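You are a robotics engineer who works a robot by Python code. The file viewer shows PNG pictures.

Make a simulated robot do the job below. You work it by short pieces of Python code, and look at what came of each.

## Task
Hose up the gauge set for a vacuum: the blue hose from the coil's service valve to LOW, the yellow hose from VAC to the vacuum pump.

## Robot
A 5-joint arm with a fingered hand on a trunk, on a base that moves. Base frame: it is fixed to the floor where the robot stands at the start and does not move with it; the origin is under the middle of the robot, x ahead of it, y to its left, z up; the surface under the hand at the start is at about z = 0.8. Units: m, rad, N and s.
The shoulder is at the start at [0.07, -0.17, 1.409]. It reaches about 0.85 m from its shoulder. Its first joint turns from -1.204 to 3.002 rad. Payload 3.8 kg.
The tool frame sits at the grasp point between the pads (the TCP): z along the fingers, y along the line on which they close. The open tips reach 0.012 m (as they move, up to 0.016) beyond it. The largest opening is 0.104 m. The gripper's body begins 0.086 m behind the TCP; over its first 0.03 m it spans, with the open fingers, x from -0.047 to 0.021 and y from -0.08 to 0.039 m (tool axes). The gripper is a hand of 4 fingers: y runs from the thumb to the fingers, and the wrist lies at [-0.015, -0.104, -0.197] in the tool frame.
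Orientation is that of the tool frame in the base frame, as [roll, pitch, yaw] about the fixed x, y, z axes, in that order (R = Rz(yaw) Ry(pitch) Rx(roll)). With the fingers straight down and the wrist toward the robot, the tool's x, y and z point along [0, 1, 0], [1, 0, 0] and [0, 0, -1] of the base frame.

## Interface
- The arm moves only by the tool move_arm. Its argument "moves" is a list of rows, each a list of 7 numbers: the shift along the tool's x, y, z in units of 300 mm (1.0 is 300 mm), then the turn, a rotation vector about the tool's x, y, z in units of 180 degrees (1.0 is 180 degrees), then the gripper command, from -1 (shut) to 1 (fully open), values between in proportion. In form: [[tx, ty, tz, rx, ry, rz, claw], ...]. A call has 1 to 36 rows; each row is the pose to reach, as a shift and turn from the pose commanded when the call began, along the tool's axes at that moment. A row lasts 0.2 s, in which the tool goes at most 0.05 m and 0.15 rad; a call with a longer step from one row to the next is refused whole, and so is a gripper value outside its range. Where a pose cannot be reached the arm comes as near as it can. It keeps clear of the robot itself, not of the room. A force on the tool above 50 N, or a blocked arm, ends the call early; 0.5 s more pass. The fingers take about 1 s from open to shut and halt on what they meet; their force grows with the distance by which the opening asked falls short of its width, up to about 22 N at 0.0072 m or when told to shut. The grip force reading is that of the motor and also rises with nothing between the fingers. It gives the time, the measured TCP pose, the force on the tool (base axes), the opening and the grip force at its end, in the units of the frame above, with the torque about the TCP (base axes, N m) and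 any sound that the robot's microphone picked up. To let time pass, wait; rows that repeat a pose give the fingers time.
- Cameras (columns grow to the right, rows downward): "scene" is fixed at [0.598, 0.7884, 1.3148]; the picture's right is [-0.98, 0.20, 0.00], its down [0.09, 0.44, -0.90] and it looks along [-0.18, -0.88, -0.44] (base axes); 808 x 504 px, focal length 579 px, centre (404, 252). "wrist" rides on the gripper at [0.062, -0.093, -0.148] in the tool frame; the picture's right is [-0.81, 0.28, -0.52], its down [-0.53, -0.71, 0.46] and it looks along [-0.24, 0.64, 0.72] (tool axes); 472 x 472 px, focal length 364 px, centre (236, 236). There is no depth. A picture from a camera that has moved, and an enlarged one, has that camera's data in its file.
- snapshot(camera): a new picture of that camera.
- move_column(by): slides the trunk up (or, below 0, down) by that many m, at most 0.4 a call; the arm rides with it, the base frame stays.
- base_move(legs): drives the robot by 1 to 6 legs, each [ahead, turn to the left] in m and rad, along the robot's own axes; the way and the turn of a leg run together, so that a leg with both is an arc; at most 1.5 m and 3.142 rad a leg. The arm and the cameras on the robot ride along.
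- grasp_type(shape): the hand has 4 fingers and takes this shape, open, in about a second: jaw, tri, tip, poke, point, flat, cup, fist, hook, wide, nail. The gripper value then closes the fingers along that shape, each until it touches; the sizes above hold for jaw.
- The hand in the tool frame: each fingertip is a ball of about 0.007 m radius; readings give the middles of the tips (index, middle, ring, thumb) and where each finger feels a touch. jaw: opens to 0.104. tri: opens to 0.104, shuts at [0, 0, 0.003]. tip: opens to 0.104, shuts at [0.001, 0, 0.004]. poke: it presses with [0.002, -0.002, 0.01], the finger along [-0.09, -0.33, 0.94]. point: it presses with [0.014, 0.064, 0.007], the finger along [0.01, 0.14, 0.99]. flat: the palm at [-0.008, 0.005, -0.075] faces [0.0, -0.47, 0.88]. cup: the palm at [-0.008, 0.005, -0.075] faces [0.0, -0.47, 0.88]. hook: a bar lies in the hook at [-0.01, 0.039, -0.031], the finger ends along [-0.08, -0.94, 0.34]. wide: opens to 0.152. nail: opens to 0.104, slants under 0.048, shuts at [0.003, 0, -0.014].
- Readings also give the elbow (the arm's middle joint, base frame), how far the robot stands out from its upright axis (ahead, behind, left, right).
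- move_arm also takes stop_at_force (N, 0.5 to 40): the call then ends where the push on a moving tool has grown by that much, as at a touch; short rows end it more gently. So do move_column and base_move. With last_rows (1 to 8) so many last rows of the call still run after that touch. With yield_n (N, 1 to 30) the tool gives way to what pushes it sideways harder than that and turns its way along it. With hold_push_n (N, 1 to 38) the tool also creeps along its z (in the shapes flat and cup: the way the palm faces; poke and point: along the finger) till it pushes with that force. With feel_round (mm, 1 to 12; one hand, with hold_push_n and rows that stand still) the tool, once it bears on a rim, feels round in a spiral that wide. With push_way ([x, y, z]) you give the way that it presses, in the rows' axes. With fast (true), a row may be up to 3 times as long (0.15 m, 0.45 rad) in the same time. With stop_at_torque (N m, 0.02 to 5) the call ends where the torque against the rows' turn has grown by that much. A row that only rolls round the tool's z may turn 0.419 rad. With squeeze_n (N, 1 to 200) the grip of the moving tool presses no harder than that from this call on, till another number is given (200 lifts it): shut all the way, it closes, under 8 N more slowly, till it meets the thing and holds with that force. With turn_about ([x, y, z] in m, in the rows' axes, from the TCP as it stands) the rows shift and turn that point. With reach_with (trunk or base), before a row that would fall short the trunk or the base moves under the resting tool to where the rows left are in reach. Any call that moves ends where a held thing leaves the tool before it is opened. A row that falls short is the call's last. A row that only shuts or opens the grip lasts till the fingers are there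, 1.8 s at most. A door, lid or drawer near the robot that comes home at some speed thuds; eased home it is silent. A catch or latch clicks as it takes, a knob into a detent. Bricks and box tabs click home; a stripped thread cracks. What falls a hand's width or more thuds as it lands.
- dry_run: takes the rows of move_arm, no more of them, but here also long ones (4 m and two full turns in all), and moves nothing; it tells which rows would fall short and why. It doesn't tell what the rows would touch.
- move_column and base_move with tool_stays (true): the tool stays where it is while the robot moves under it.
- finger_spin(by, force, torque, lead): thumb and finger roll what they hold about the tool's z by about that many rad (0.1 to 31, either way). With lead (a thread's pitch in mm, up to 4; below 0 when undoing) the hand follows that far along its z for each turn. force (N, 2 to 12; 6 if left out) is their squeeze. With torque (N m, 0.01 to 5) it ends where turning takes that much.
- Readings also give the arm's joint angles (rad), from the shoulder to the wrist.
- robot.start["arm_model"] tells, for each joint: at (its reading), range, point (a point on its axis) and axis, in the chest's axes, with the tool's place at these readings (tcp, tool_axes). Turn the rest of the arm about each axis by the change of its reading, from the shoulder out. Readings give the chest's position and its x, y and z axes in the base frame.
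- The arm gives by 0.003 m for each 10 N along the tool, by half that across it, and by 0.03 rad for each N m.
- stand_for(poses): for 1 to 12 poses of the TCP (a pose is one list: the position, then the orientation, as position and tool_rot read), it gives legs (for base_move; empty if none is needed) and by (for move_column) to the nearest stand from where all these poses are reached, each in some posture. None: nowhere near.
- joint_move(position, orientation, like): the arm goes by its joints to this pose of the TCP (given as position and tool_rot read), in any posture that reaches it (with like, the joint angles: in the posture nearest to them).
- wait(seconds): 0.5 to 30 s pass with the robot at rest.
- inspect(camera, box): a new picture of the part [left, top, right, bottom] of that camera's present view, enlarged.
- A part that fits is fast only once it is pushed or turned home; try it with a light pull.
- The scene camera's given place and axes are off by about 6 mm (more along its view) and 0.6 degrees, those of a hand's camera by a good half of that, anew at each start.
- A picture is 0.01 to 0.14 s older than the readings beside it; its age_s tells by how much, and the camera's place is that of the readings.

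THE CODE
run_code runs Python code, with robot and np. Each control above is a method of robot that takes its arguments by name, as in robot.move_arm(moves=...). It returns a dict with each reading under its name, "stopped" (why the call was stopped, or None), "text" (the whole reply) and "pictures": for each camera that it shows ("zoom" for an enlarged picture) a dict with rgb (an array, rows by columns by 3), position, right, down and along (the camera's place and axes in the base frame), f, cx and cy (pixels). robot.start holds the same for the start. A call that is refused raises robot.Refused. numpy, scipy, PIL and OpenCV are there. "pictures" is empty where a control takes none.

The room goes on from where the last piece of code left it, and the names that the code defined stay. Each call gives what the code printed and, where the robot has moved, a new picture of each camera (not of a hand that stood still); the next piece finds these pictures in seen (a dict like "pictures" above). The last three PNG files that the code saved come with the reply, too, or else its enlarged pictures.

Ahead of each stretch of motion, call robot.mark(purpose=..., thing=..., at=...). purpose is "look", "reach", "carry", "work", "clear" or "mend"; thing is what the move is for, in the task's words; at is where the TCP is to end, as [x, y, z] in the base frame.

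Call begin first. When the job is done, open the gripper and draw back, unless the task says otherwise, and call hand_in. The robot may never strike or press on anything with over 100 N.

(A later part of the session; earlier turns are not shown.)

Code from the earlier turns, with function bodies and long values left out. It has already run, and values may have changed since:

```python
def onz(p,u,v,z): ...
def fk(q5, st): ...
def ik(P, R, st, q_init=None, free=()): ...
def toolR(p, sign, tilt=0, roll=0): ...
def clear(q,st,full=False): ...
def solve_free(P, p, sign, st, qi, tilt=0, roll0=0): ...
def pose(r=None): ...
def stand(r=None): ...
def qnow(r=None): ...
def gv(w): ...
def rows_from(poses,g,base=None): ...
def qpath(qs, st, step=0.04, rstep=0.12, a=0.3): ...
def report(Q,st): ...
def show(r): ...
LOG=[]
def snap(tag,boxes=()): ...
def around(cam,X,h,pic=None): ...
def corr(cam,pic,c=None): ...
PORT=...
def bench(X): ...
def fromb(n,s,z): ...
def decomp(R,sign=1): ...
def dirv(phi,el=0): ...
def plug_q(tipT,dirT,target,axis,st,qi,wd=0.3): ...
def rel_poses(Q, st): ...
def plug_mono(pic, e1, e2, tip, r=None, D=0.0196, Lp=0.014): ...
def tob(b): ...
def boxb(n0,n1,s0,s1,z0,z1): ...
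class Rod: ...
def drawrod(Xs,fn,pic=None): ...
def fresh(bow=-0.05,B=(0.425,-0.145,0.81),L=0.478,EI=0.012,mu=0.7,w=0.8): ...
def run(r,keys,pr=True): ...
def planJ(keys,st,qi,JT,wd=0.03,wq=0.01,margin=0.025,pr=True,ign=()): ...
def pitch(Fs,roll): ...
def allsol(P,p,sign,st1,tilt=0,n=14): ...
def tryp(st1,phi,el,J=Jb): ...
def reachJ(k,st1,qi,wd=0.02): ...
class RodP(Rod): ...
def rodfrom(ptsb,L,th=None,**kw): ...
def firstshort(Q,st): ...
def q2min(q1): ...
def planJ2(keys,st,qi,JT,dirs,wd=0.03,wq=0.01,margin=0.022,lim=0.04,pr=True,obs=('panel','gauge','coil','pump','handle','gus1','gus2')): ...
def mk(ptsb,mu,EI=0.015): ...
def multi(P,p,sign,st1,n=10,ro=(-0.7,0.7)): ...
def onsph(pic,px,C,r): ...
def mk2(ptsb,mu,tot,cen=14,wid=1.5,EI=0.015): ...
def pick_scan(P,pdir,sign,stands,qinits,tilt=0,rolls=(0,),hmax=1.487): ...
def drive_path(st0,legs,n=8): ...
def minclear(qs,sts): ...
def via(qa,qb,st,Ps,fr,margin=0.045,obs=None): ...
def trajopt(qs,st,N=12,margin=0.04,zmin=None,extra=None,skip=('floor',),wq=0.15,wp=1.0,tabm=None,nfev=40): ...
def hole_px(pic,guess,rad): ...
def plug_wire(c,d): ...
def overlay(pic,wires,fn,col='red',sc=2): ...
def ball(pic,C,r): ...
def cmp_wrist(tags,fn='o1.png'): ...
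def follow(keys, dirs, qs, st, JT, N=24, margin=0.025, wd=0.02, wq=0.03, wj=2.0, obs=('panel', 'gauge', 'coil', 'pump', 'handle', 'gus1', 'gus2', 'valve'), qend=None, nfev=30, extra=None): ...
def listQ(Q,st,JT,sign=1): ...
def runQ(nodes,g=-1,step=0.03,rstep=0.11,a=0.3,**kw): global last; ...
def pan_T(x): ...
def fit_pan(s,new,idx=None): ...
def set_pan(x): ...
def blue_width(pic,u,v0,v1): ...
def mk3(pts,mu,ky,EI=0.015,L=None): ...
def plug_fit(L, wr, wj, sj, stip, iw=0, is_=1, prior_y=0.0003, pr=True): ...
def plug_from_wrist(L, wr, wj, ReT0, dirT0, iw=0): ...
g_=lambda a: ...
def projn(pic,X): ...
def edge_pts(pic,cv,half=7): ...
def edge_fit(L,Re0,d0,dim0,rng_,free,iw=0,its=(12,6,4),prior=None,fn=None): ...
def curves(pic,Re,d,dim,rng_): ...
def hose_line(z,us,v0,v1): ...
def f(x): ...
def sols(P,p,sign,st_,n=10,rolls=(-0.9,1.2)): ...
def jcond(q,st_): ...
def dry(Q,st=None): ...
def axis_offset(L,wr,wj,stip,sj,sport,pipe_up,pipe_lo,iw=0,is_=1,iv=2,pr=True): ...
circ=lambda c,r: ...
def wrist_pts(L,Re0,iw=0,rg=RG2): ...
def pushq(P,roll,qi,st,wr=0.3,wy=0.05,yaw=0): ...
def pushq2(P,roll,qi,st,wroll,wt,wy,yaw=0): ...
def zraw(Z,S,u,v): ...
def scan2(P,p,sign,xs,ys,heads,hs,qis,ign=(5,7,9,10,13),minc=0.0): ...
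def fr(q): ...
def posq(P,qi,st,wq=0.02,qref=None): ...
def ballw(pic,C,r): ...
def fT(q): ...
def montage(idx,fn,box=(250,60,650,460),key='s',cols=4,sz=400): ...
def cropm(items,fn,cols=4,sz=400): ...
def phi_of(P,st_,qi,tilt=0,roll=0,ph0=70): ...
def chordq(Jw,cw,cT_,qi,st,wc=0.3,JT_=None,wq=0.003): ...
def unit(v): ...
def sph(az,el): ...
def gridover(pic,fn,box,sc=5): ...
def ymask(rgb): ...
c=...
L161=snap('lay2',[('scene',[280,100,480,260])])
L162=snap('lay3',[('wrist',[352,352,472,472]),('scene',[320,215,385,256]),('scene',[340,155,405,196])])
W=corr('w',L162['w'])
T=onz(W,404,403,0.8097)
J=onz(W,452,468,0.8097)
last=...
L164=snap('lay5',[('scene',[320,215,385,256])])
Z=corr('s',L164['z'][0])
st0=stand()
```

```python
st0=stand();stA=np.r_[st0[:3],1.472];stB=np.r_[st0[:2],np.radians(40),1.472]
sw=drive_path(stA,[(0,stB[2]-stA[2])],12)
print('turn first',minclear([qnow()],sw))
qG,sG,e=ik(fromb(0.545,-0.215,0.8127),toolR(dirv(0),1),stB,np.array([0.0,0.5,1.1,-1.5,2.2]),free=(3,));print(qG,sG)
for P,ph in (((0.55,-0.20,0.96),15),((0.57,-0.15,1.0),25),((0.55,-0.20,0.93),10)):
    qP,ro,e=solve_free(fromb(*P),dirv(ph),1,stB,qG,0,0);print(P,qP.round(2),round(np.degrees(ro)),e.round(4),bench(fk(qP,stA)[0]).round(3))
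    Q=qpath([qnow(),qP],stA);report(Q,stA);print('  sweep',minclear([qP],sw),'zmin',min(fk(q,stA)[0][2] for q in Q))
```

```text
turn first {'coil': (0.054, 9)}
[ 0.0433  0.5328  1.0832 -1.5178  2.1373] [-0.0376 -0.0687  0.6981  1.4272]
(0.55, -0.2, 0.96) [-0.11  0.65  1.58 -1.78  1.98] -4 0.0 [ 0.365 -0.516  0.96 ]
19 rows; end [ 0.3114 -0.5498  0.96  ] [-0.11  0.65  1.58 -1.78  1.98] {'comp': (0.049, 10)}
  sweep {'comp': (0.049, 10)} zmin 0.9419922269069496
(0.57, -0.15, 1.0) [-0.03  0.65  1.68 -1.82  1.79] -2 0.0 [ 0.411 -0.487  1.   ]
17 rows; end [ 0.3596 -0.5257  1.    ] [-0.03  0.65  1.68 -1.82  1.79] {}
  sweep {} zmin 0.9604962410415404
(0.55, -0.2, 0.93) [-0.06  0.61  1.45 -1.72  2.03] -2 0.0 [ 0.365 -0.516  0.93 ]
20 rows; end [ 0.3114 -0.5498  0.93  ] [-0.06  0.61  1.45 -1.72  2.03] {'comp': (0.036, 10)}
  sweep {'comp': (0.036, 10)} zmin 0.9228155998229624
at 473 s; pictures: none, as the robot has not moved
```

```python
last=robot.move_column(by=1.472-stand()[3]);show(last)
qP,ro,e=solve_free(fromb(0.565,-0.17,0.975),dirv(18),1,stB,qG,0,0)
print(minclear([qP],sw))
robot.mark(purpose='reach',thing='yellow hose',at=[float(v) for v in fromb(0.545,-0.215,0.813)])
ok=runQ([qP],g=gv(0.04),step=0.04,rstep=0.13)
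if ok:
    last=robot.base_move(legs=[[0,float(np.radians(40)-stand()[2])]]);show(last)
print(stand(),np.degrees(stand()[2]))
L165=snap('over',[around('wrist',fromb(0.54,-0.215,0.81),60)])
```

```text
{'t': 475.0, 'stopped': None, 'position': [0.4209, -0.4913, 0.9621], 'tool_rot': [2.819, 0.001, 1.36], 'force': [0.1, 0.3, -0.1], 'moment': [-0.04, 0.0, 0.01], 'gripper_width': 0.0309, 'gripper_force': 0.0, 'joint angles': [-0.386, 0.794, 0.0, 1.616, 0.0, -0.375, 0.929], 'chest position': [-0.0374, -0.0696, 1.4679], 'robot x, y, heading': [-0.0396, -0.0677, 0.067]}
fingertips: [[0.0076, 0.0214, 0.0034], [-0.009, 0.0218, 0.0041], [-0.0254, -0.0076, -0.0554], [0.0002, -0.0223, 0.0024]]
{}
17 rows; end [ 0.3428 -0.5382  0.9709] [-0.04  0.64  1.59 -1.8   1.9 ] {}
every row is in reach
{'t': 478.8, 'stopped': None, 'position': [0.3436, -0.5367, 0.9711], 'tool_rot': [3.108, -0.002, -0.309], 'force': [0.1, -0.3, -0.6], 'moment': [-0.03, -0.03, 0.01], 'gripper_width': 0.0403, 'gripper_force': 0.0, 'joint angles': [-0.037, 0.639, 0.0, 1.595, 0.0, -1.799, 1.897], 'chest position': [-0.0374, -0.0692, 1.468], 'robot x, y, heading': [-0.0396, -0.0677, 0.067]}
fingertips: [[0.0083, 0.0269, 0.0041], [-0.009, 0.0275, 0.0039], [-0.0254, -0.0076, -0.0554], [0.0, -0.0273, 0.0031]]
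joints allow a turn about the tool's z of: [0.175, -0.349]
{'t': 481.1, 'stopped': None, 'position': [0.5457, -0.2238, 0.9711], 'tool_rot': [3.108, 0.002, 0.323], 'force': [0.5, -0.7, 0.6], 'moment': [0.02, -0.01, 0.01], 'gripper_width': 0.0403, 'gripper_force': 0.0, 'joint angles': [-0.038, 0.639, 0.0, 1.595, 0.0, -1.799, 1.895], 'chest position': [-0.0376, -0.0697, 1.468], 'robot x, y, heading': [-0.0376, -0.0694, 0.704]}
fingertips: [[0.0083, 0.0269, 0.0041], [-0.009, 0.0275, 0.0039], [-0.0254, -0.0076, -0.0554], [0.0, -0.0273, 0.0031]]
[-0.0376 -0.0697  0.7018  1.468 ] 40.20977906092039
at 481 s; pictures: scene, wrist, z1.png
```

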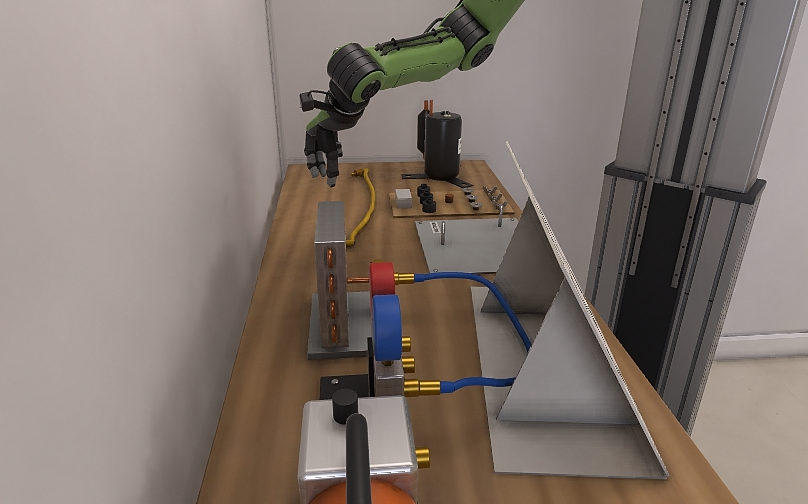

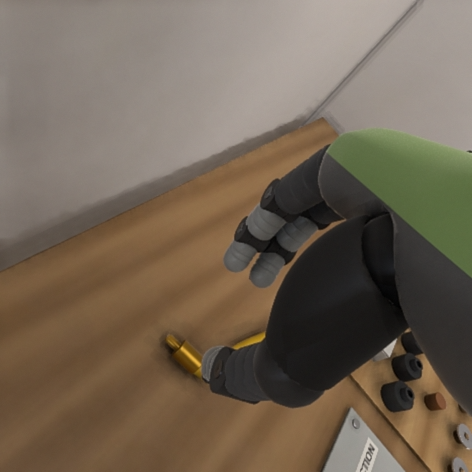

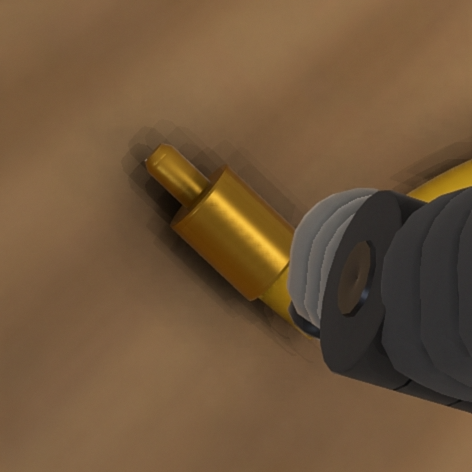

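```python
W=corr('w',L165['z'][0]);Z=corr('s',L164['z'][0])
zc=0.8097
T=onz(W,156,154,zc);F=onz(W,(228+172)/2,(166+225)/2,zc);Rr=onz(W,(303+250)/2,(240+299)/2,zc)
J=onz(Z,428,341,zc)
print(bench(T).round(4),bench(F).round(4),bench(Rr).round(4),bench(J).round(4),np.linalg.norm(T-Rr))
for a,b in ((T,Rr),(T,J)): print(np.degrees(np.arctan2(*(a-b)[[1,0]])))
d=unit(T-Rr);C=(F+Rr)/2;print(bench(C))
overlay(W,plug_wire(C,d),'a.png')
```

```text
[ 0.5692 -0.2137  0.8097] [ 0.5558 -0.2157  0.8097] [ 0.5319 -0.2189  0.8097] [ 0.5138 -0.2205  0.8097] 0.037646423381984664
2.0283766807822627
1.1238982365749703
[ 0.5438 -0.2173  0.8097]
at 481 s; pictures: a.png
```

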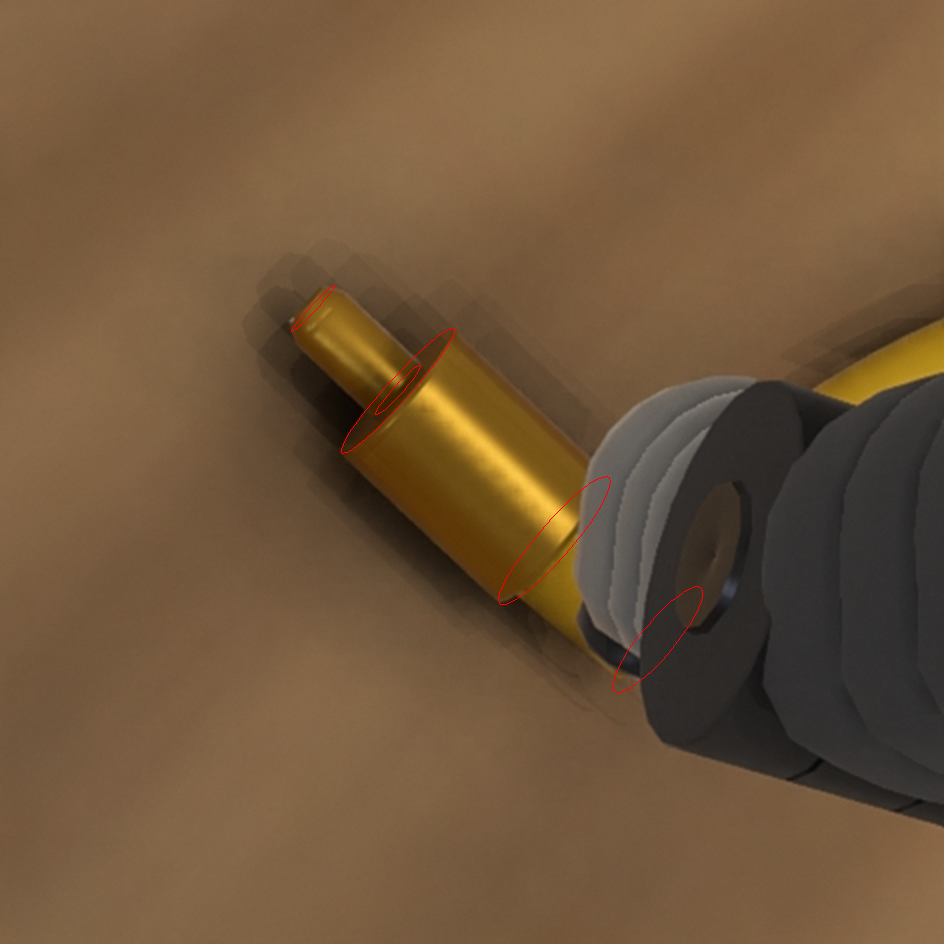

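```python
st0=stand();RG=toolR(dirv(2),1)
PG=np.r_[C[:2],0.8127]+0.0015*RG[:,1]
qG,sG,e=ik(PG,RG,st0,qG,free=(3,));print(qG,sG,e)
ok=runQ([qG],g=gv(0.038),step=0.035,rstep=0.11)
L166=snap('pre',[around('wrist',C,70),around('scene',C+[0,0,0.025],35)])
p,R=pose();print(bench(p),decomp(R))
```

```text
[ 0.0202  0.5385  1.0984 -1.4972  2.1209] [-0.0376 -0.0697  0.7018  1.4291] 1.0750376997780661e-09
5 rows; end [ 0.5192 -0.2726  0.8516] [ 0.02  0.54  1.1  -1.5   2.12] {}
every row is in reach
{'t': 482.5, 'stopped': None, 'position': [0.5173, -0.2706, 0.8485], 'tool_rot': [-3.138, 0.001, 0.032], 'force': [0.1, 0.7, -0.6], 'moment': [0.01, -0.04, 0.01], 'gripper_width': 0.0378, 'gripper_force': 0.0, 'joint angles': [0.021, 0.534, 0.0, 1.098, 0.0, -1.497, 2.122], 'chest position': [-0.0374, -0.0692, 1.468], 'robot x, y, heading': [-0.0376, -0.0694, 0.704]}
fingertips: [[0.0088, 0.0259, 0.0041], [-0.0088, 0.0255, 0.0045], [-0.0257, -0.0076, -0.0557], [-0.0003, -0.0259, 0.0031]]
joints allow a turn about the tool's z of: [0.0, 0.0]
[ 0.542  -0.217   0.8485] {'phi': np.float64(1.8), 'tilt': np.float64(-0.1), 'roll': np.float64(0.2)}
at 482 s; pictures: scene, wrist, z1.png, z2.png
```

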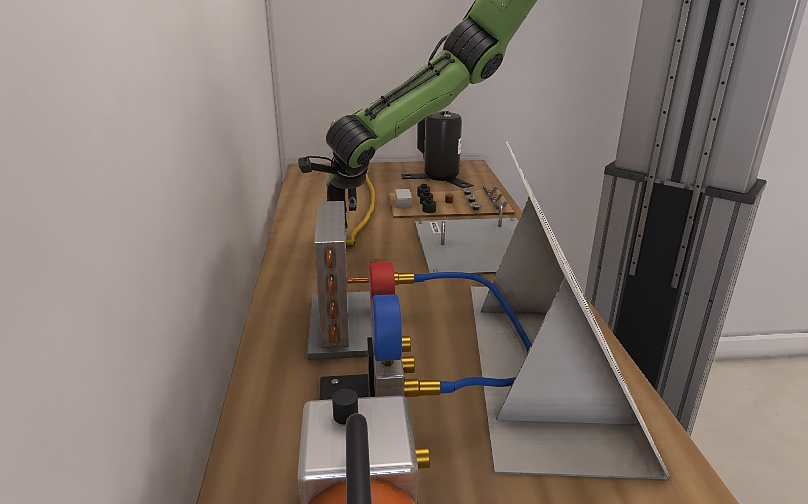

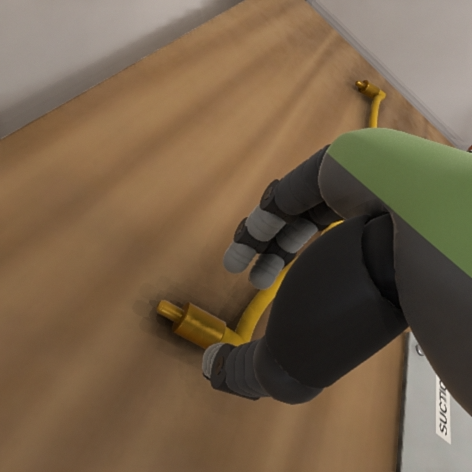

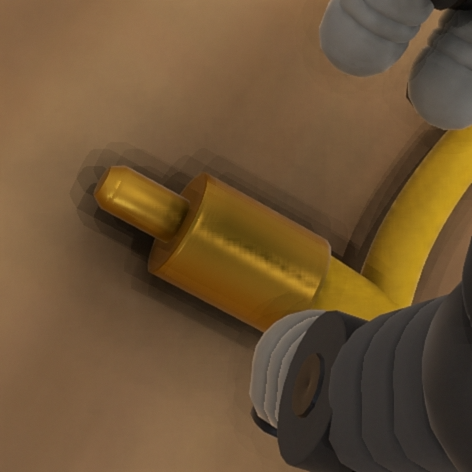

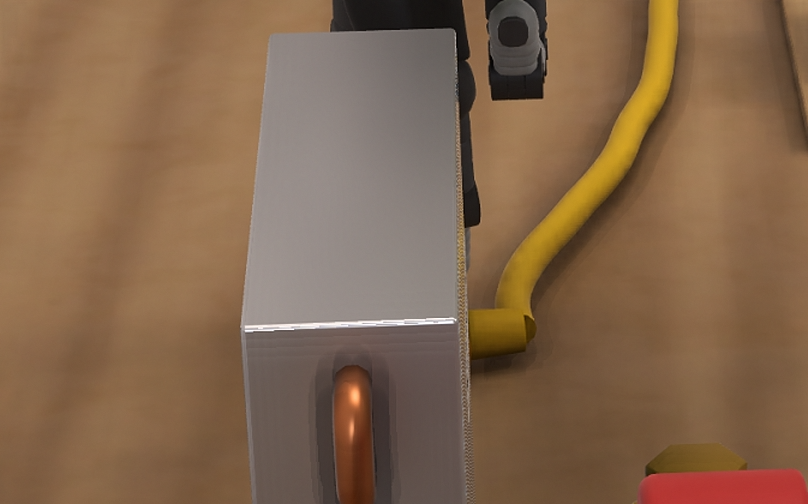

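```python
W=corr('w',L166['z'][0]);p,R=pose()
T=onz(W,104,186,zc);F=onz(W,(203+150)/2,(174+270)/2,zc);Rr=onz(W,(329+279)/2,(241+338)/2,zc)
d=unit(T-Rr);C=(F+Rr)/2;print(bench(T).round(4),bench(C).round(4),np.degrees(np.arctan2(d[1],d[0])),'tool',(R.T@(C-p)).round(4),(R.T@d).round(3))
overlay(W,plug_wire(C,d),'a.png')
H=[onz(W,u,v,0.806) for u,v in ((388,285),(410,215),(450,150))];print([ (R.T@(h-p)).round(4) for h in H])
Ww=corr('w',L166['w']);T=onz(Ww,355,86,zc);J=onz(Ww,383,95,zc);print('far',bench(T).round(3),bench(J).round(3))
```

```text
[ 0.5699 -0.2109  0.8097] [ 0.5446 -0.2152  0.8097] 3.539965378479951 tool [ 0.0028 -0.0013  0.0388] [ 1.    -0.03  -0.001]
[array([-0.0261,  0.0094,  0.0425]), array([-0.0265,  0.0242,  0.0424]), array([-0.0311,  0.0415,  0.0424])]
far [ 0.515 -0.639  0.81 ] [ 0.468 -0.69   0.81 ]
at 482 s; pictures: a.png
```

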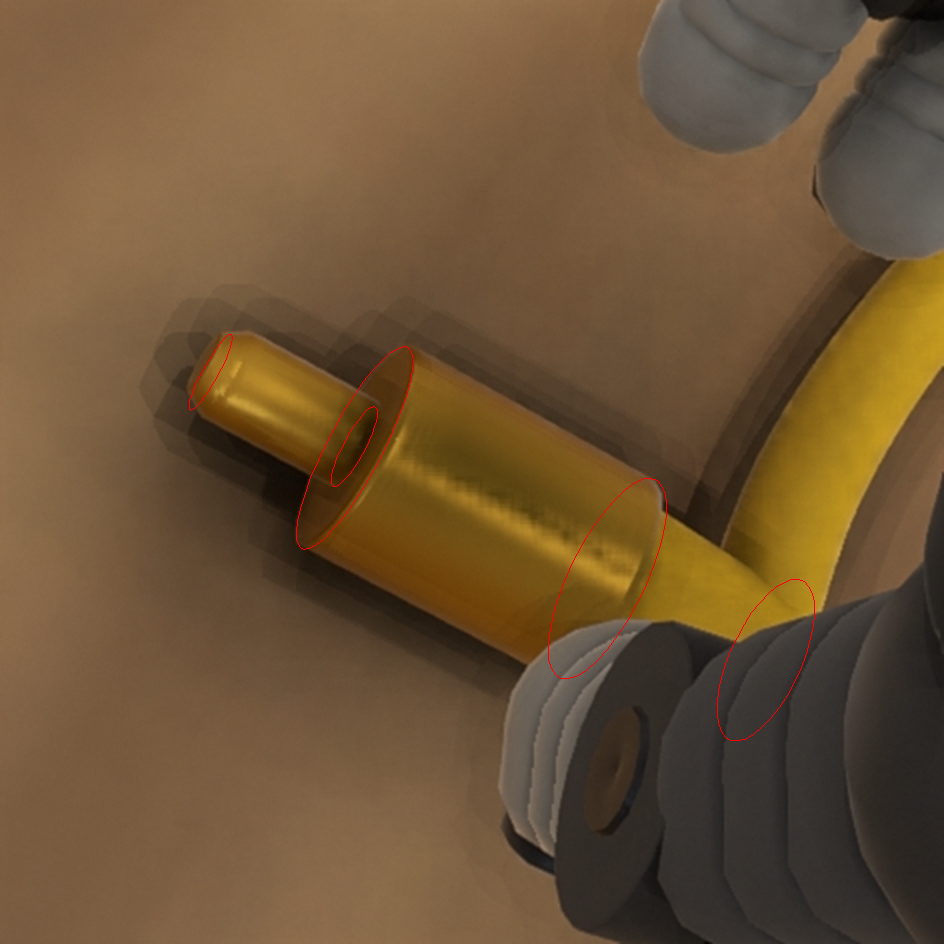

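```python
st0=stand();p,R=pose();off=p-fk(qnow(),st0)[0]
Pt=p+0.0036*R[:,0]+np.array([0,0,-0.012])
q1_,ro,e=solve_free(Pt-off,dirv(3),1,st0,qnow(),0,0);print(q1_,np.degrees(ro),e)
ok=runQ([q1_],g=gv(0.034),step=0.012,rstep=0.1)
p,R=pose();print((R.T@(C-p)).round(4),decomp(R))
if ok:
    last=robot.move_column(by=-(p[2]-0.8115),stop_at_force=3);show(last)
L167=snap('down',[around('wrist',C,70)])
p,R=pose();print((R.T@(C-p)).round(4),decomp(R))
```

```text
[ 0.0411  0.5261  1.0327 -1.4276  2.1012] 1.4055997998652527 1.0991269428491191e-10
2 rows; end [ 0.5214 -0.2701  0.8382] [ 0.04  0.53  1.03 -1.43  2.1 ] {'table': (0.059, 12)}
every row is in reach
{'t': 483.3, 'stopped': None, 'position': [0.5218, -0.2702, 0.8373], 'tool_rot': [-3.119, -0.001, 0.05], 'force': [0.3, 0.1, 0.2], 'moment': [-0.01, -0.01, 0.01], 'gripper_width': 0.0348, 'gripper_force': 0.2, 'joint angles': [0.042, 0.529, 0.0, 1.033, 0.0, -1.428, 2.103], 'chest position': [-0.0375, -0.0692, 1.468], 'robot x, y, heading': [-0.0376, -0.0694, 0.704]}
fingertips: [[0.0088, 0.0242, 0.0043], [-0.0086, 0.025, 0.0029], [-0.0257, -0.0076, -0.0557], [0.0003, -0.0244, 0.0026]]
joints allow a turn about the tool's z of: [0.0, 0.0]
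[-0.0017 -0.0006  0.0276] {'phi': np.float64(2.9), 'tilt': np.float64(0.1), 'roll': np.float64(1.3)}
{'t': 485.7, 'stopped': 'the force on the tool changed by as much as was asked; the commanded pose is now the measured one', 'position': [0.523, -0.2712, 0.8134], 'tool_rot': [-3.119, -0.001, 0.05], 'force': [0.6, -0.7, -0.3], 'moment': [-0.01, -0.01, -0.01], 'gripper_width': 0.0325, 'gripper_force': 0.0, 'joint angles': [0.042, 0.529, 0.0, 1.035, 0.0, -1.431, 2.103], 'chest position': [-0.0371, -0.068, 1.4403], 'robot x, y, heading': [-0.0376, -0.0694, 0.704]}
fingertips: [[0.008, 0.0242, 0.0034], [-0.009, 0.024, 0.0037], [-0.0257, -0.0076, -0.0557], [-0.0006, -0.0259, 0.003]]
stopped: the force on the tool changed by as much as was asked; the commanded pose is now the measured one
[-0.0029 -0.0022  0.0037] {'phi': np.float64(2.9), 'tilt': np.float64(0.1), 'roll': np.float64(1.3)}
at 486 s; pictures: scene, wrist, z1.png
```

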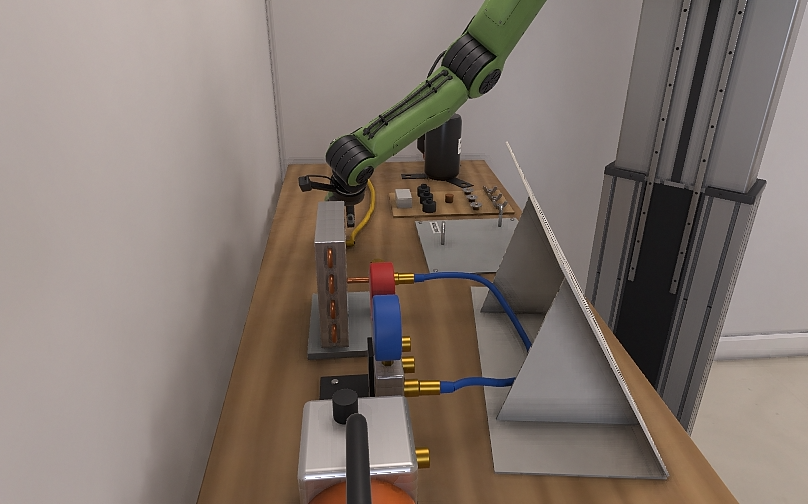

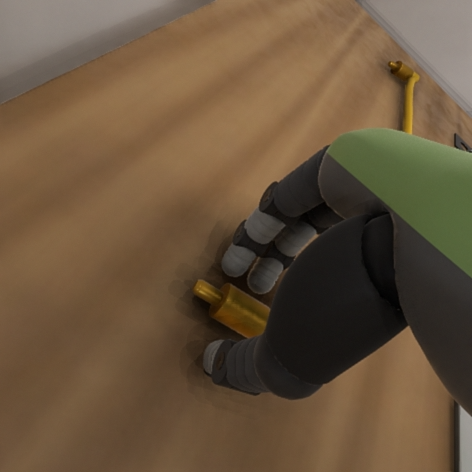

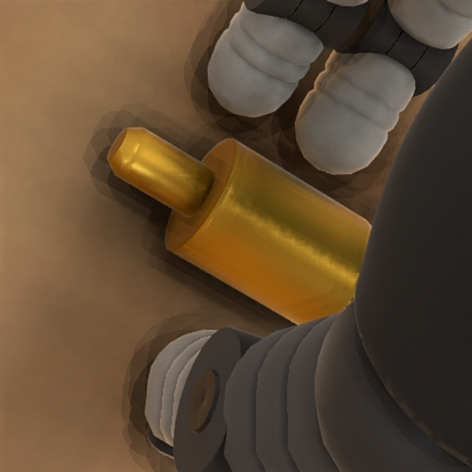

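```python
W=corr('w',L167['z'][0]);p,R=pose()
T=onz(W,119,151,zc);F=onz(W,(232+169)/2,(140+250)/2,zc)
print((R.T@(T-p)).round(4),(R.T@(F-p)).round(4))
C2=F-0.01225*d
wires=plug_wire(C2,d)
th=np.linspace(0,2*np.pi,37)[:,None]
for f in last['fingertips']:
    X=p+R@np.array(f);wires.append(X+0.007*(np.cos(th)*W['right']+np.sin(th)*W['down']))
overlay(W,wires,'a.png')
```

```text
[0.0217 0.0001 0.0037] [0.0081 0.0006 0.0037]
at 486 s; pictures: a.png
```

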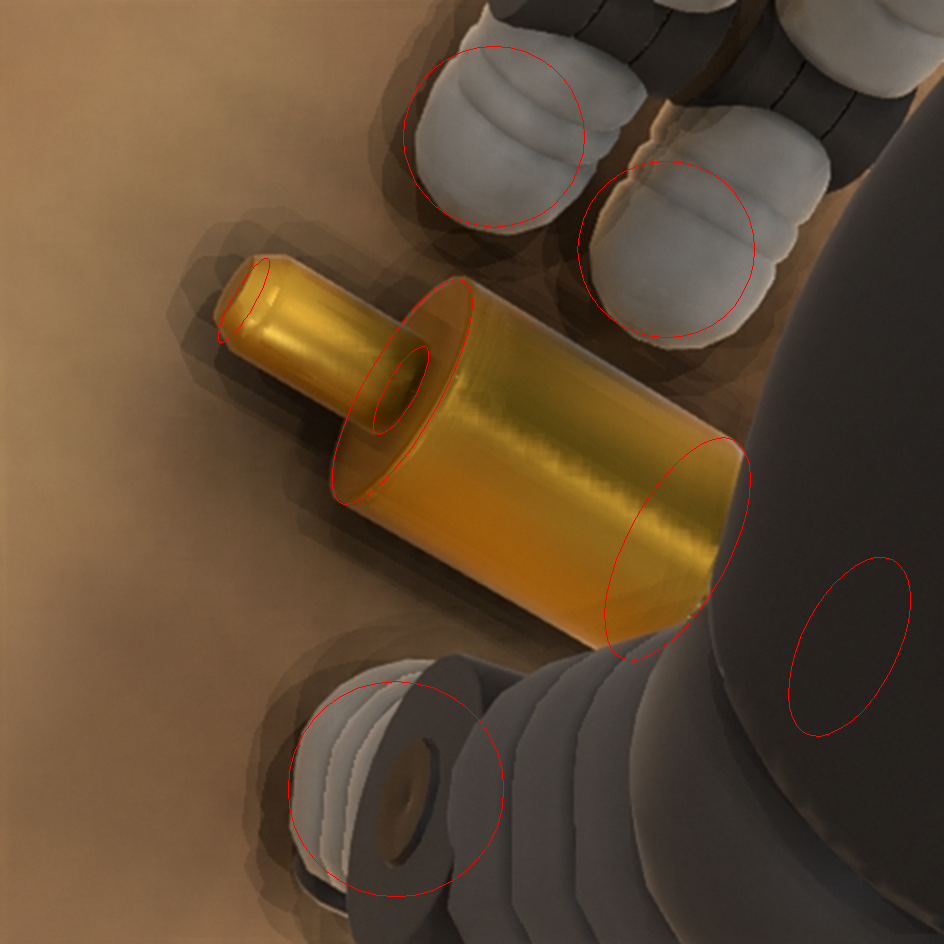

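```python
st0=stand();p,R=pose();off=p-fk(qnow(),st0)[0]
Pt=p-0.0032*R[:,0]+0.001*R[:,1]+np.array([0,0,0.0002])
q1_,ro,e=solve_free(Pt-off,dirv(3),1,st0,qnow(),0,0)
rows=rows_from(rel_poses([q1_]*4,st0),[gv(0.031),gv(0.028),gv(0.023),gv(0.0175)])
print(robot.dry_run(moves=rows)['text'].split('\n')[0])
last=robot.move_arm(moves=rows);show(last)
L168=snap('close',[around('wrist',C,70)])
W=corr('w',L168['z'][0]);p,R=pose();print((R.T@(C2-p)).round(4),decomp(R))
```

```text
every row is in reach
{'t': 487.3, 'stopped': None, 'position': [0.5193, -0.273, 0.8133], 'tool_rot': [-3.123, -0.002, 0.051], 'force': [-0.3, 0.0, 2.2], 'moment': [0.02, -0.01, -0.02], 'gripper_width': 0.0194, 'gripper_force': 14.3, 'joint angles': [0.028, 0.531, 0.0, 1.051, 0.0, -1.436, 2.108], 'chest position': [-0.0374, -0.068, 1.4403], 'robot x, y, heading': [-0.0376, -0.0694, 0.704]}
mean force: [-0.21, 0.13, 0.28]
fingertips: [[0.0077, 0.0156, 0.0028], [-0.0093, 0.0148, 0.0033], [-0.0249, -0.006, -0.062], [0.0011, -0.0111, 0.0007]]
touch: [[0.0075, 0.0123, 0.0028], [-0.0081, 0.0102, 0.0036], -, [0.0, -0.0058, 0.0038]]
joints allow a turn about the tool's z of: [0.0, 0.0]
[-0.0004 -0.0009  0.0036] {'phi': np.float64(2.9), 'tilt': np.float64(0.1), 'roll': np.float64(1.1)}
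at 487 s; pictures: scene, wrist, z1.png
```

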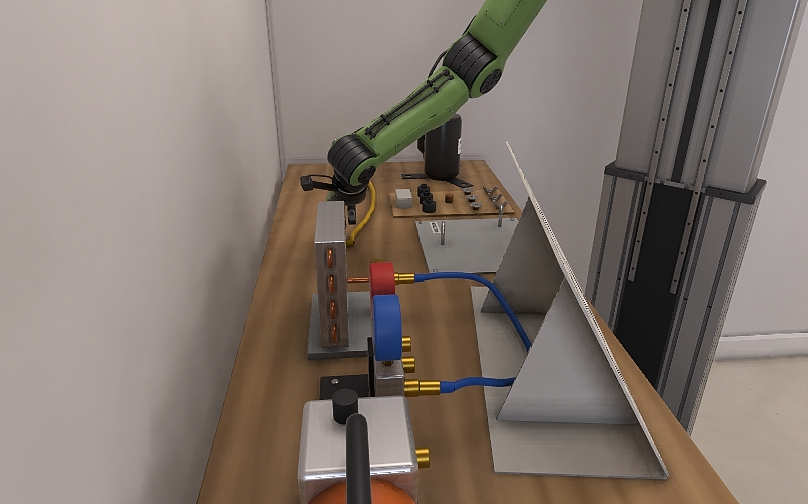

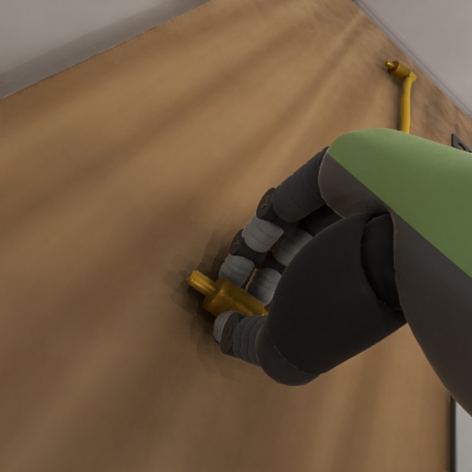

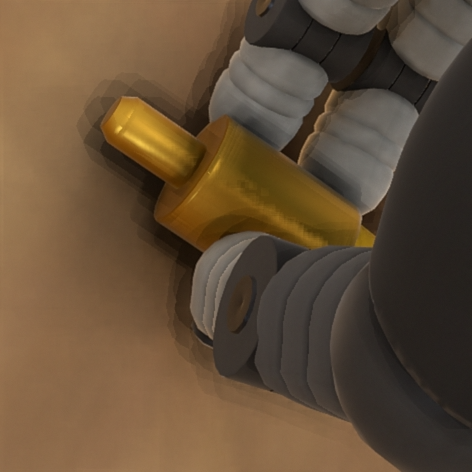

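```python
last=robot.move_arm(moves=[[0,0,0,0,0,0,-1]]);show(last)
L169=snap('shut',[around('wrist',C,70)])
W=corr('w',L169['z'][0]);p,R=pose()
```

```text
{'t': 488.0, 'stopped': None, 'position': [0.5201, -0.272, 0.8146], 'tool_rot': [-3.125, -0.004, 0.05], 'force': [-0.7, -0.6, 3.4], 'moment': [-0.01, 0.04, 0.0], 'gripper_width': 0.0164, 'gripper_force': 22.2, 'joint angles': [0.028, 0.531, 0.0, 1.052, 0.0, -1.44, 2.108], 'chest position': [-0.0395, -0.0689, 1.4418], 'robot x, y, heading': [-0.0376, -0.0694, 0.704]}
mean force: [-0.23, -0.12, 2.57]
fingertips: [[0.0091, 0.0158, 0.0042], [-0.0093, 0.0148, 0.0033], [-0.0254, -0.0048, -0.0644], [0.0011, -0.0111, 0.0007]]
touch: [[0.0093, 0.011, 0.0032], [-0.0077, 0.0105, 0.0029], -, [0.0001, -0.0069, 0.0033]]
joints allow a turn about the tool's z of: [0.0, 0.0]
at 488 s; pictures: scene, wrist, z1.png
```

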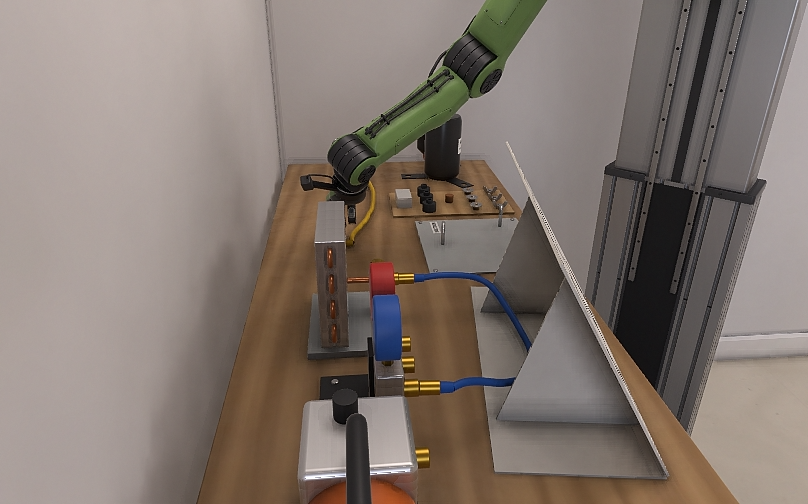

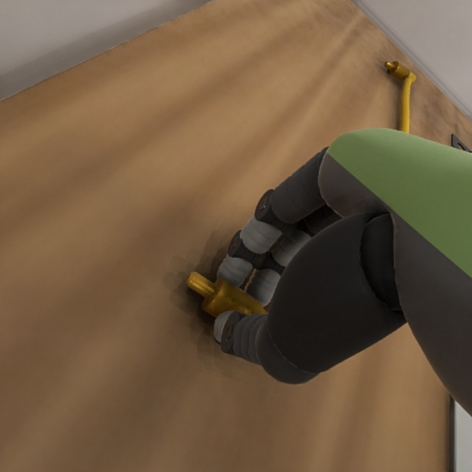

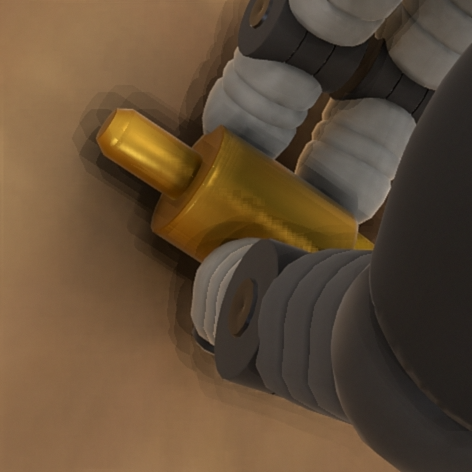

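```python
st0=stand();print(PORT,bench(PORT['VAC']))
path=[(0.53,-0.20,0.87),(0.48,-0.15,0.90),(0.44,-0.08,0.92),(0.42,0.0,0.93),(0.415,0.1,0.93),(0.41,0.2,0.91),(0.405,0.267,0.8735),(0.435,0.267,0.8735)]
for hd in (40.2,48,55,60):
  st_=np.r_[st0[:2],np.radians(hd),1.478];q=qnow();print('heading',hd)
  for P in path:
    o=[]
    for ph in (-5.8,10,25):
        q_,ro,e=solve_free(fromb(*P),dirv(ph),1,st_,q,0,0.1)
        if ph<0: q=q_;c={k:v for k,v in clear(q,st_,True).items() if v[0]<0.035}
        o.append(round(np.degrees(ro)) if e<4e-4 else None)
    print('  ',P,o,q.round(2),c)
```

```text
{'SV': array([0.4505, 0.0016, 0.8705]), 'HIGH': array([0.4689, 0.1753, 0.8697]), 'VAC': array([0.4733, 0.2204, 0.8703]), 'LOW': array([0.4776, 0.2627, 0.8695]), 'PUMP': array([0.4903, 0.373 , 0.8712])} [0.4486 0.267  0.8703]
heading 40.2
   (0.53, -0.2, 0.87) [-1, 2, 3] [ 0.06  0.51  1.12 -1.62  2.23] {}
   (0.48, -0.15, 0.9) [2, 5, 7] [-0.05  0.45  1.45 -1.83  2.29] {}
   (0.44, -0.08, 0.92) [9, 12, 14] [-0.06  0.34  1.65 -1.93  2.34] {}
   (0.42, 0.0, 0.93) [19, 21, 22] [-0.01  0.22  1.7  -1.91  2.35] {}
   (0.415, 0.1, 0.93) [30, 31, 31] [ 0.1   0.08  1.61 -1.79  2.36] {}
   (0.41, 0.2, 0.91) [40, 39, 38] [ 0.23 -0.04  1.36 -1.54  2.38] {'panel': (0.032, 17)}
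   (0.405, 0.267, 0.8735) [45, 43, 41] [ 0.37 -0.11  0.99 -1.25  2.41] {'panel': (0.02, 18)}
   (0.435, 0.267, 0.8735) [43, 40, 39] [ 0.48 -0.07  0.83 -1.24  2.41] {'gauge': (0.008, 5)}
heading 48
   (0.53, -0.2, 0.87) [-9, -6, -3] [-0.    0.56  1.05 -1.67  2.33] {'coil': (0.031, 0)}
   (0.48, -0.15, 0.9) [-8, -3, 1] [-0.1   0.5   1.39 -1.91  2.4 ] {}
   (0.44, -0.08, 0.92) [None, 5, 7] [-0.1   0.4   1.6  -2.01  2.44] {}
   (0.42, 0.0, 0.93) [None, 13, 15] [-0.04  0.29  1.67 -2.01  2.46] {}
   (0.415, 0.1, 0.93) [21, 23, 24] [ 0.1   0.17  1.59 -1.91  2.47] {}
   (0.41, 0.2, 0.91) [32, 32, 32] [ 0.23  0.06  1.37 -1.67  2.5 ] {}
   (0.405, 0.267, 0.8735) [38, 37, 36] [ 0.36 -0.01  1.04 -1.38  2.51] {'panel': (0.024, 18)}
   (0.435, 0.267, 0.8735) [35, 35, 35] [ 0.47  0.02  0.87 -1.37  2.5 ] {'gauge': (0.008, 5)}
heading 55
   (0.53, -0.2, 0.87) [-18, -13, -8] [-0.03  0.58  0.93 -1.7   2.4 ] {'coil': (0.001, 0)}
   (0.48, -0.15, 0.9) [-17, -10, -5] [-0.13  0.53  1.29 -1.96  2.47] {'coil': (0.017, 3)}
   (0.44, -0.08, 0.92) [None, -3, 1] [-0.14  0.44  1.5  -2.01  2.53] {}
   (0.42, 0.0, 0.93) [None, 6, 9] [-0.08  0.35  1.61 -2.01  2.56] {}
   (0.415, 0.1, 0.93) [None, 16, 18] [ 0.1   0.24  1.53 -2.01  2.56] {}
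   (0.41, 0.2, 0.91) [22, 25, 26] [ 0.25  0.14  1.32 -1.8   2.58] {}
   (0.405, 0.267, 0.8735) [30, 31, 31] [ 0.38  0.07  1.02 -1.51  2.6 ] {'panel': (0.028, 18), 'blow': (0.033, 12)}
   (0.435, 0.267, 0.8735) [27, 29, 29] [ 0.48  0.11  0.84 -1.48  2.58] {'gauge': (0.008, 5), 'blow': (0.032, 12)}
heading 60
   (0.53, -0.2, 0.87) [-23, -18, -12] [-0.04  0.59  0.82 -1.7   2.44] {'coil': (-0.018, 0)}
   (0.48, -0.15, 0.9) [-24, -16, -10] [-0.14  0.54  1.19 -1.99  2.51] {'coil': (-0.0, 3)}
   (0.44, -0.08, 0.92) [None, -9, -3] [-0.15  0.46  1.39 -2.01  2.58] {'coil': (0.028, 3)}
   (0.42, 0.0, 0.93) [None, None, 4] [-0.1   0.38  1.53 -2.01  2.62] {}
   (0.415, 0.1, 0.93) [None, 10, 13] [ 0.08  0.29  1.47 -2.01  2.62] {}
   (0.41, 0.2, 0.91) [15, 19, 21] [ 0.28  0.19  1.26 -1.88  2.63] {}
   (0.405, 0.267, 0.8735) [22, 26, 27] [ 0.41  0.13  0.95 -1.59  2.65] {'panel': (0.029, 19), 'blow': (0.029, 12)}
   (0.435, 0.267, 0.8735) [20, 24, 25] [ 0.51  0.16  0.77 -1.54  2.62] {'gauge': (0.008, 5), 'blow': (0.028, 12)}
at 488 s; pictures: none, as the robot has not moved
```

```python
robot.mark(purpose='carry',thing='yellow hose',at=[float(v) for v in fromb(0.412,0.267,0.873)])
last=robot.move_column(by=1.478-stand()[3]);show(last)
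st0=stand();nodes=[];q=qnow()
if not last['stopped']:
    for P,ph in (((0.525,-0.19,0.885),4),((0.468,-0.115,0.925),8)):
        q,ro,e=solve_free(fromb(*P),dirv(ph),1,st0,q,0,0.05);nodes.append(q);print(q.round(2),round(np.degrees(ro)),e.round(5))
    ok=runQ(nodes,g=-1,step=0.02,rstep=0.08)
p,R=pose()
L170=snap('c1',[around('wrist',p,70),('scene',[300,130,500,290])])
```

```text
{'t': 489.1, 'stopped': 'the held thing left the tool; the commanded pose is now the measured one', 'position': [0.5189, -0.27, 0.8408], 'tool_rot': [-3.118, 0.0, 0.05], 'force': [0.3, -0.9, -0.1], 'moment': [0.01, 0.03, -0.01], 'gripper_width': 0.0001, 'gripper_force': 0.1, 'joint angles': [0.033, 0.527, 0.0, 1.044, 0.0, -1.431, 2.107], 'chest position': [-0.0362, -0.0681, 1.4699], 'robot x, y, heading': [-0.0376, -0.0694, 0.704]}
fingertips: [[0.009, 0.0111, 0.0031], [-0.0089, 0.0065, 0.0036], [-0.0251, -0.0074, -0.0557], [-0.0003, -0.0059, 0.0031]]
stopped: the held thing left the tool; the commanded pose is now the measured one
at 489 s; pictures: scene, wrist, z1.png, z2.png
```

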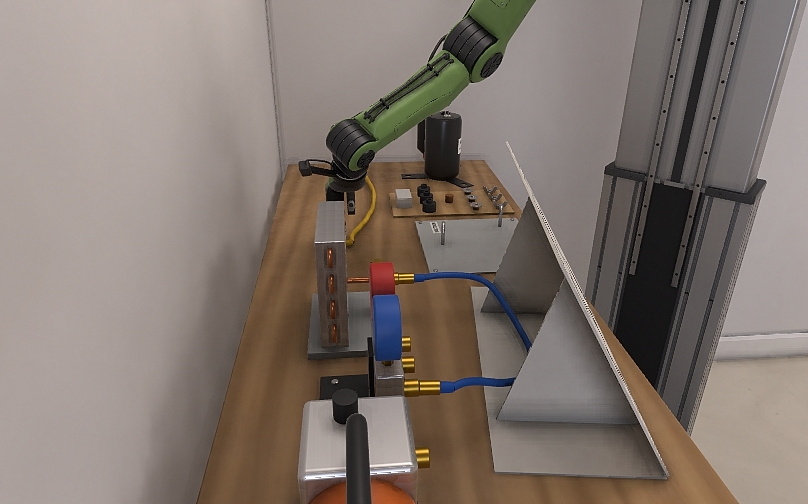

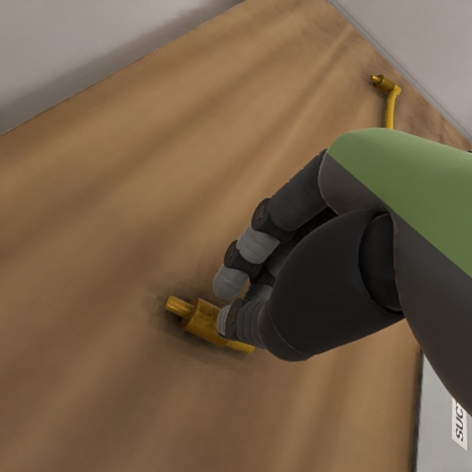

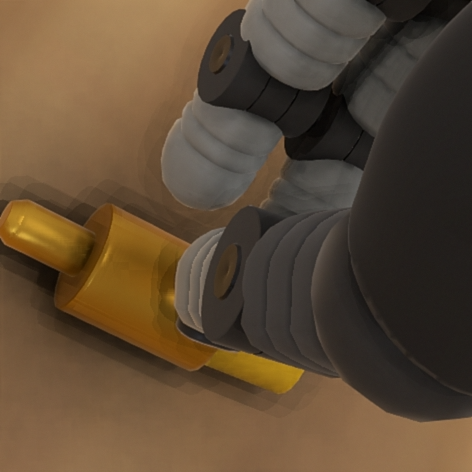

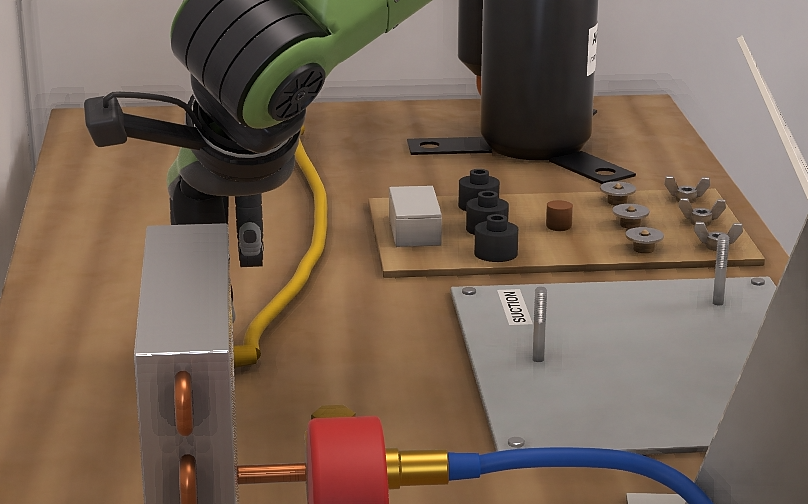

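```python
for i,d_ in enumerate(LOG):
    r=d_['r']
    if r and 0.012<r.get('gripper_width',0)<0.022 and r['position'][2]<0.87 or (r and 0.012<r.get('gripper_width',0)<0.022 and i>0 and LOG[i-1]['r']['position'][2]<0.83):
        p_,R_=pose(r);print(i,d_['tag'],r['t'],np.round(p_,4),[float(v) for v in decomp(R_).values()],'w',r['gripper_width'],r['gripper_force'],'F',r['force'],'\n     tips',[r['fingertips'][k] for k in (0,1,3)],'\n     ',[l for l in r['text'].split('\n') if l.startswith('touch')])
```

```text
19 out1 71.2 [-0.0404 -0.612   0.5016] [7.1, 61.2, -17.0] w 0.0121 22.0 F [1.0, -0.2, -0.6] 
     tips [[0.0083, 0.0115, 0.0031], [-0.0091, 0.0103, 0.0027], [0.0013, -0.0136, 0.0021]] 
      ['touch: [[0.0082, 0.0081, 0.0034], [-0.008, 0.0059, 0.0053], -, [0.001, -0.0097, 0.0023]]']
34 A5 135.3 [ 0.393  -0.1688  0.8121] [61.8, 4.7, -0.0] w 0.0133 22.3 F [-0.8, -0.2, -0.3] 
     tips [[0.0093, 0.0132, 0.004], [-0.0086, 0.0133, 0.0026], [0.0002, -0.0144, 0.0026]] 
      ['touch: [[0.0085, 0.0091, 0.0043], [-0.0085, 0.0091, 0.0018], -, [-0.0009, -0.0085, 0.003]]']
35 A6 138.3 [ 0.3946 -0.1683  1.0291] [61.8, 4.7, -0.0] w 0.0122 22.6 F [0.1, 0.0, -1.1] 
     tips [[0.008, 0.0126, 0.0042], [-0.0093, 0.0146, 0.0031], [0.0002, -0.0144, 0.0026]] 
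      ['touch: [[0.008, 0.0091, 0.0038], [-0.0094, 0.0094, 0.0022], -, [0.0006, -0.0089, 0.0034]]']
65 63 218.1 [ 0.3341 -0.1617  0.8201] [-73.8, -20.2, 0.4] w 0.0122 22.2 F [0.0, 0.4, 0.2] 
     tips [[0.0076, 0.0126, 0.0042], [-0.009, 0.012, 0.0041], [0.0015, -0.0144, 0.0028]] 
      ['touch: [[0.0088, 0.0089, 0.0039], [-0.0087, 0.0075, 0.0038], -, [-0.0001, -0.009, 0.0024]]']
98 L98 337.0 [ 0.2767 -0.1407  0.8195] [103.2, 19.5, -3.2] w 0.0144 22.0 F [0.2, 0.5, 2.7] 
     tips [[0.009, 0.0132, 0.0042], [-0.0094, 0.0118, 0.0029], [0.0002, -0.0157, 0.0027]] 
      ['touch: [[0.0083, 0.0083, 0.0033], [-0.0097, 0.0079, 0.0068], -, [-0.0016, -0.0112, 0.003]]']
126 L126 385.3 [ 0.3758 -0.0502  0.8396] [135.2, 32.0, 4.1] w 0.0134 21.9 F [0.3, 0.5, -0.1] 
     tips [[0.0075, 0.0121, 0.0035], [-0.0083, 0.0125, 0.0035], [0.0, -0.0142, 0.002]] 
      ['touch: [[0.008, 0.0081, 0.0033], [-0.0094, 0.0079, 0.0025], -, [-0.0001, -0.0099, 0.0031]]']
144 near 420.9 [ 0.6274 -0.3473  0.8134] [69.8, 4.3, -6.0] w 0.0188 4.4 F [0.4, 0.2, 1.3] 
     tips [[0.0087, 0.0154, 0.0033], [-0.0092, 0.0156, 0.0035], [0.0007, -0.0139, 0.0022]] 
      ['touch: [[0.008, 0.0086, 0.0025], [-0.0085, 0.0097, 0.0032], -, [0.0022, -0.012, 0.0074]]']
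145 shut 421.7 [ 0.6271 -0.3475  0.8129] [69.8, 4.3, -6.0] w 0.0159 22.1 F [-0.5, 0.1, 1.1] 
     tips [[0.0077, 0.0142, 0.0029], [-0.0089, 0.0143, 0.0032], [-0.0005, -0.0134, 0.0025]] 
      ['touch: [[0.0076, 0.0091, 0.0032], [-0.0096, 0.0091, 0.0029], -, [-0.0009, -0.008, 0.0019]]']
146 lift1 425.2 [ 0.5833 -0.3025  0.8523] [66.3, 1.8, 9.4] w 0.0149 22.1 F [-0.6, -0.7, 0.0] 
     tips [[0.008, 0.0131, 0.0028], [-0.0089, 0.0143, 0.0032], [-0.0005, -0.0134, 0.0025]] 
      ['touch: [[0.0078, 0.0091, 0.0026], [-0.0092, 0.0096, 0.0027], -, [-0.0004, -0.0075, 0.0016]]']
147 far 425.2 [ 0.5833 -0.3025  0.8523] [66.3, 1.8, 9.4] w 0.0149 22.1 F [-0.6, -0.7, 0.0] 
     tips [[0.008, 0.0131, 0.0028], [-0.0089, 0.0143, 0.0032], [-0.0005, -0.0134, 0.0025]] 
      ['touch: [[0.0078, 0.0091, 0.0026], [-0.0092, 0.0096, 0.0027], -, [-0.0004, -0.0075, 0.0016]]']
169 close 487.3 [ 0.5193 -0.273   0.8133] [2.9, 0.1, 1.1] w 0.0194 14.3 F [-0.3, 0.0, 2.2] 
     tips [[0.0077, 0.0156, 0.0028], [-0.0093, 0.0148, 0.0033], [0.0011, -0.0111, 0.0007]] 
      ['touch: [[0.0075, 0.0123, 0.0028], [-0.0081, 0.0102, 0.0036], -, [0.0, -0.0058, 0.0038]]']
170 shut 488.0 [ 0.5201 -0.272   0.8146] [2.9, 0.2, 1.0] w 0.0164 22.2 F [-0.7, -0.6, 3.4] 
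     tips [[0.0091, 0.0158, 0.0042], [-0.0093, 0.0148, 0.0033], [0.0011, -0.0111, 0.0007]] 
      ['touch: [[0.0093, 0.011, 0.0032], [-0.0077, 0.0105, 0.0029], -, [0.0001, -0.0069, 0.0033]]']
at 489 s; pictures: none, as the robot has not moved
```

```python
W=corr('w',L170['z'][0]);p,R=pose()
T=onz(W,8,222,zc);F=onz(W,(111+58)/2,(204+309)/2,zc)
Wf=corr('w',L170['w']);J=onz(Wf,252,346,zc)
print(bench(T).round(4),bench(F).round(4),bench(J).round(4),np.linalg.norm(T-J))
d=unit(T-J);print(np.degrees(np.arctan2(d[1],d[0])),np.degrees(np.arctan2(*(T-F)[[1,0]])))
C=F-0.01225*d;print((R.T@(C-p)).round(4))
L171=snap('miss',[around('wrist',C,75)]);W=corr('w',L171['z'][0])
overlay(W,plug_wire(C,d),'a.png')
```

```text
[ 0.5708 -0.2123  0.8097] [ 0.5576 -0.2156  0.8097] [ 0.5174 -0.2227  0.8097] 0.05435240227108192
5.217250610328679 8.102751869178576
[0.0018 0.0027 0.031 ]
at 489 s; pictures: z1.png, a.png
```

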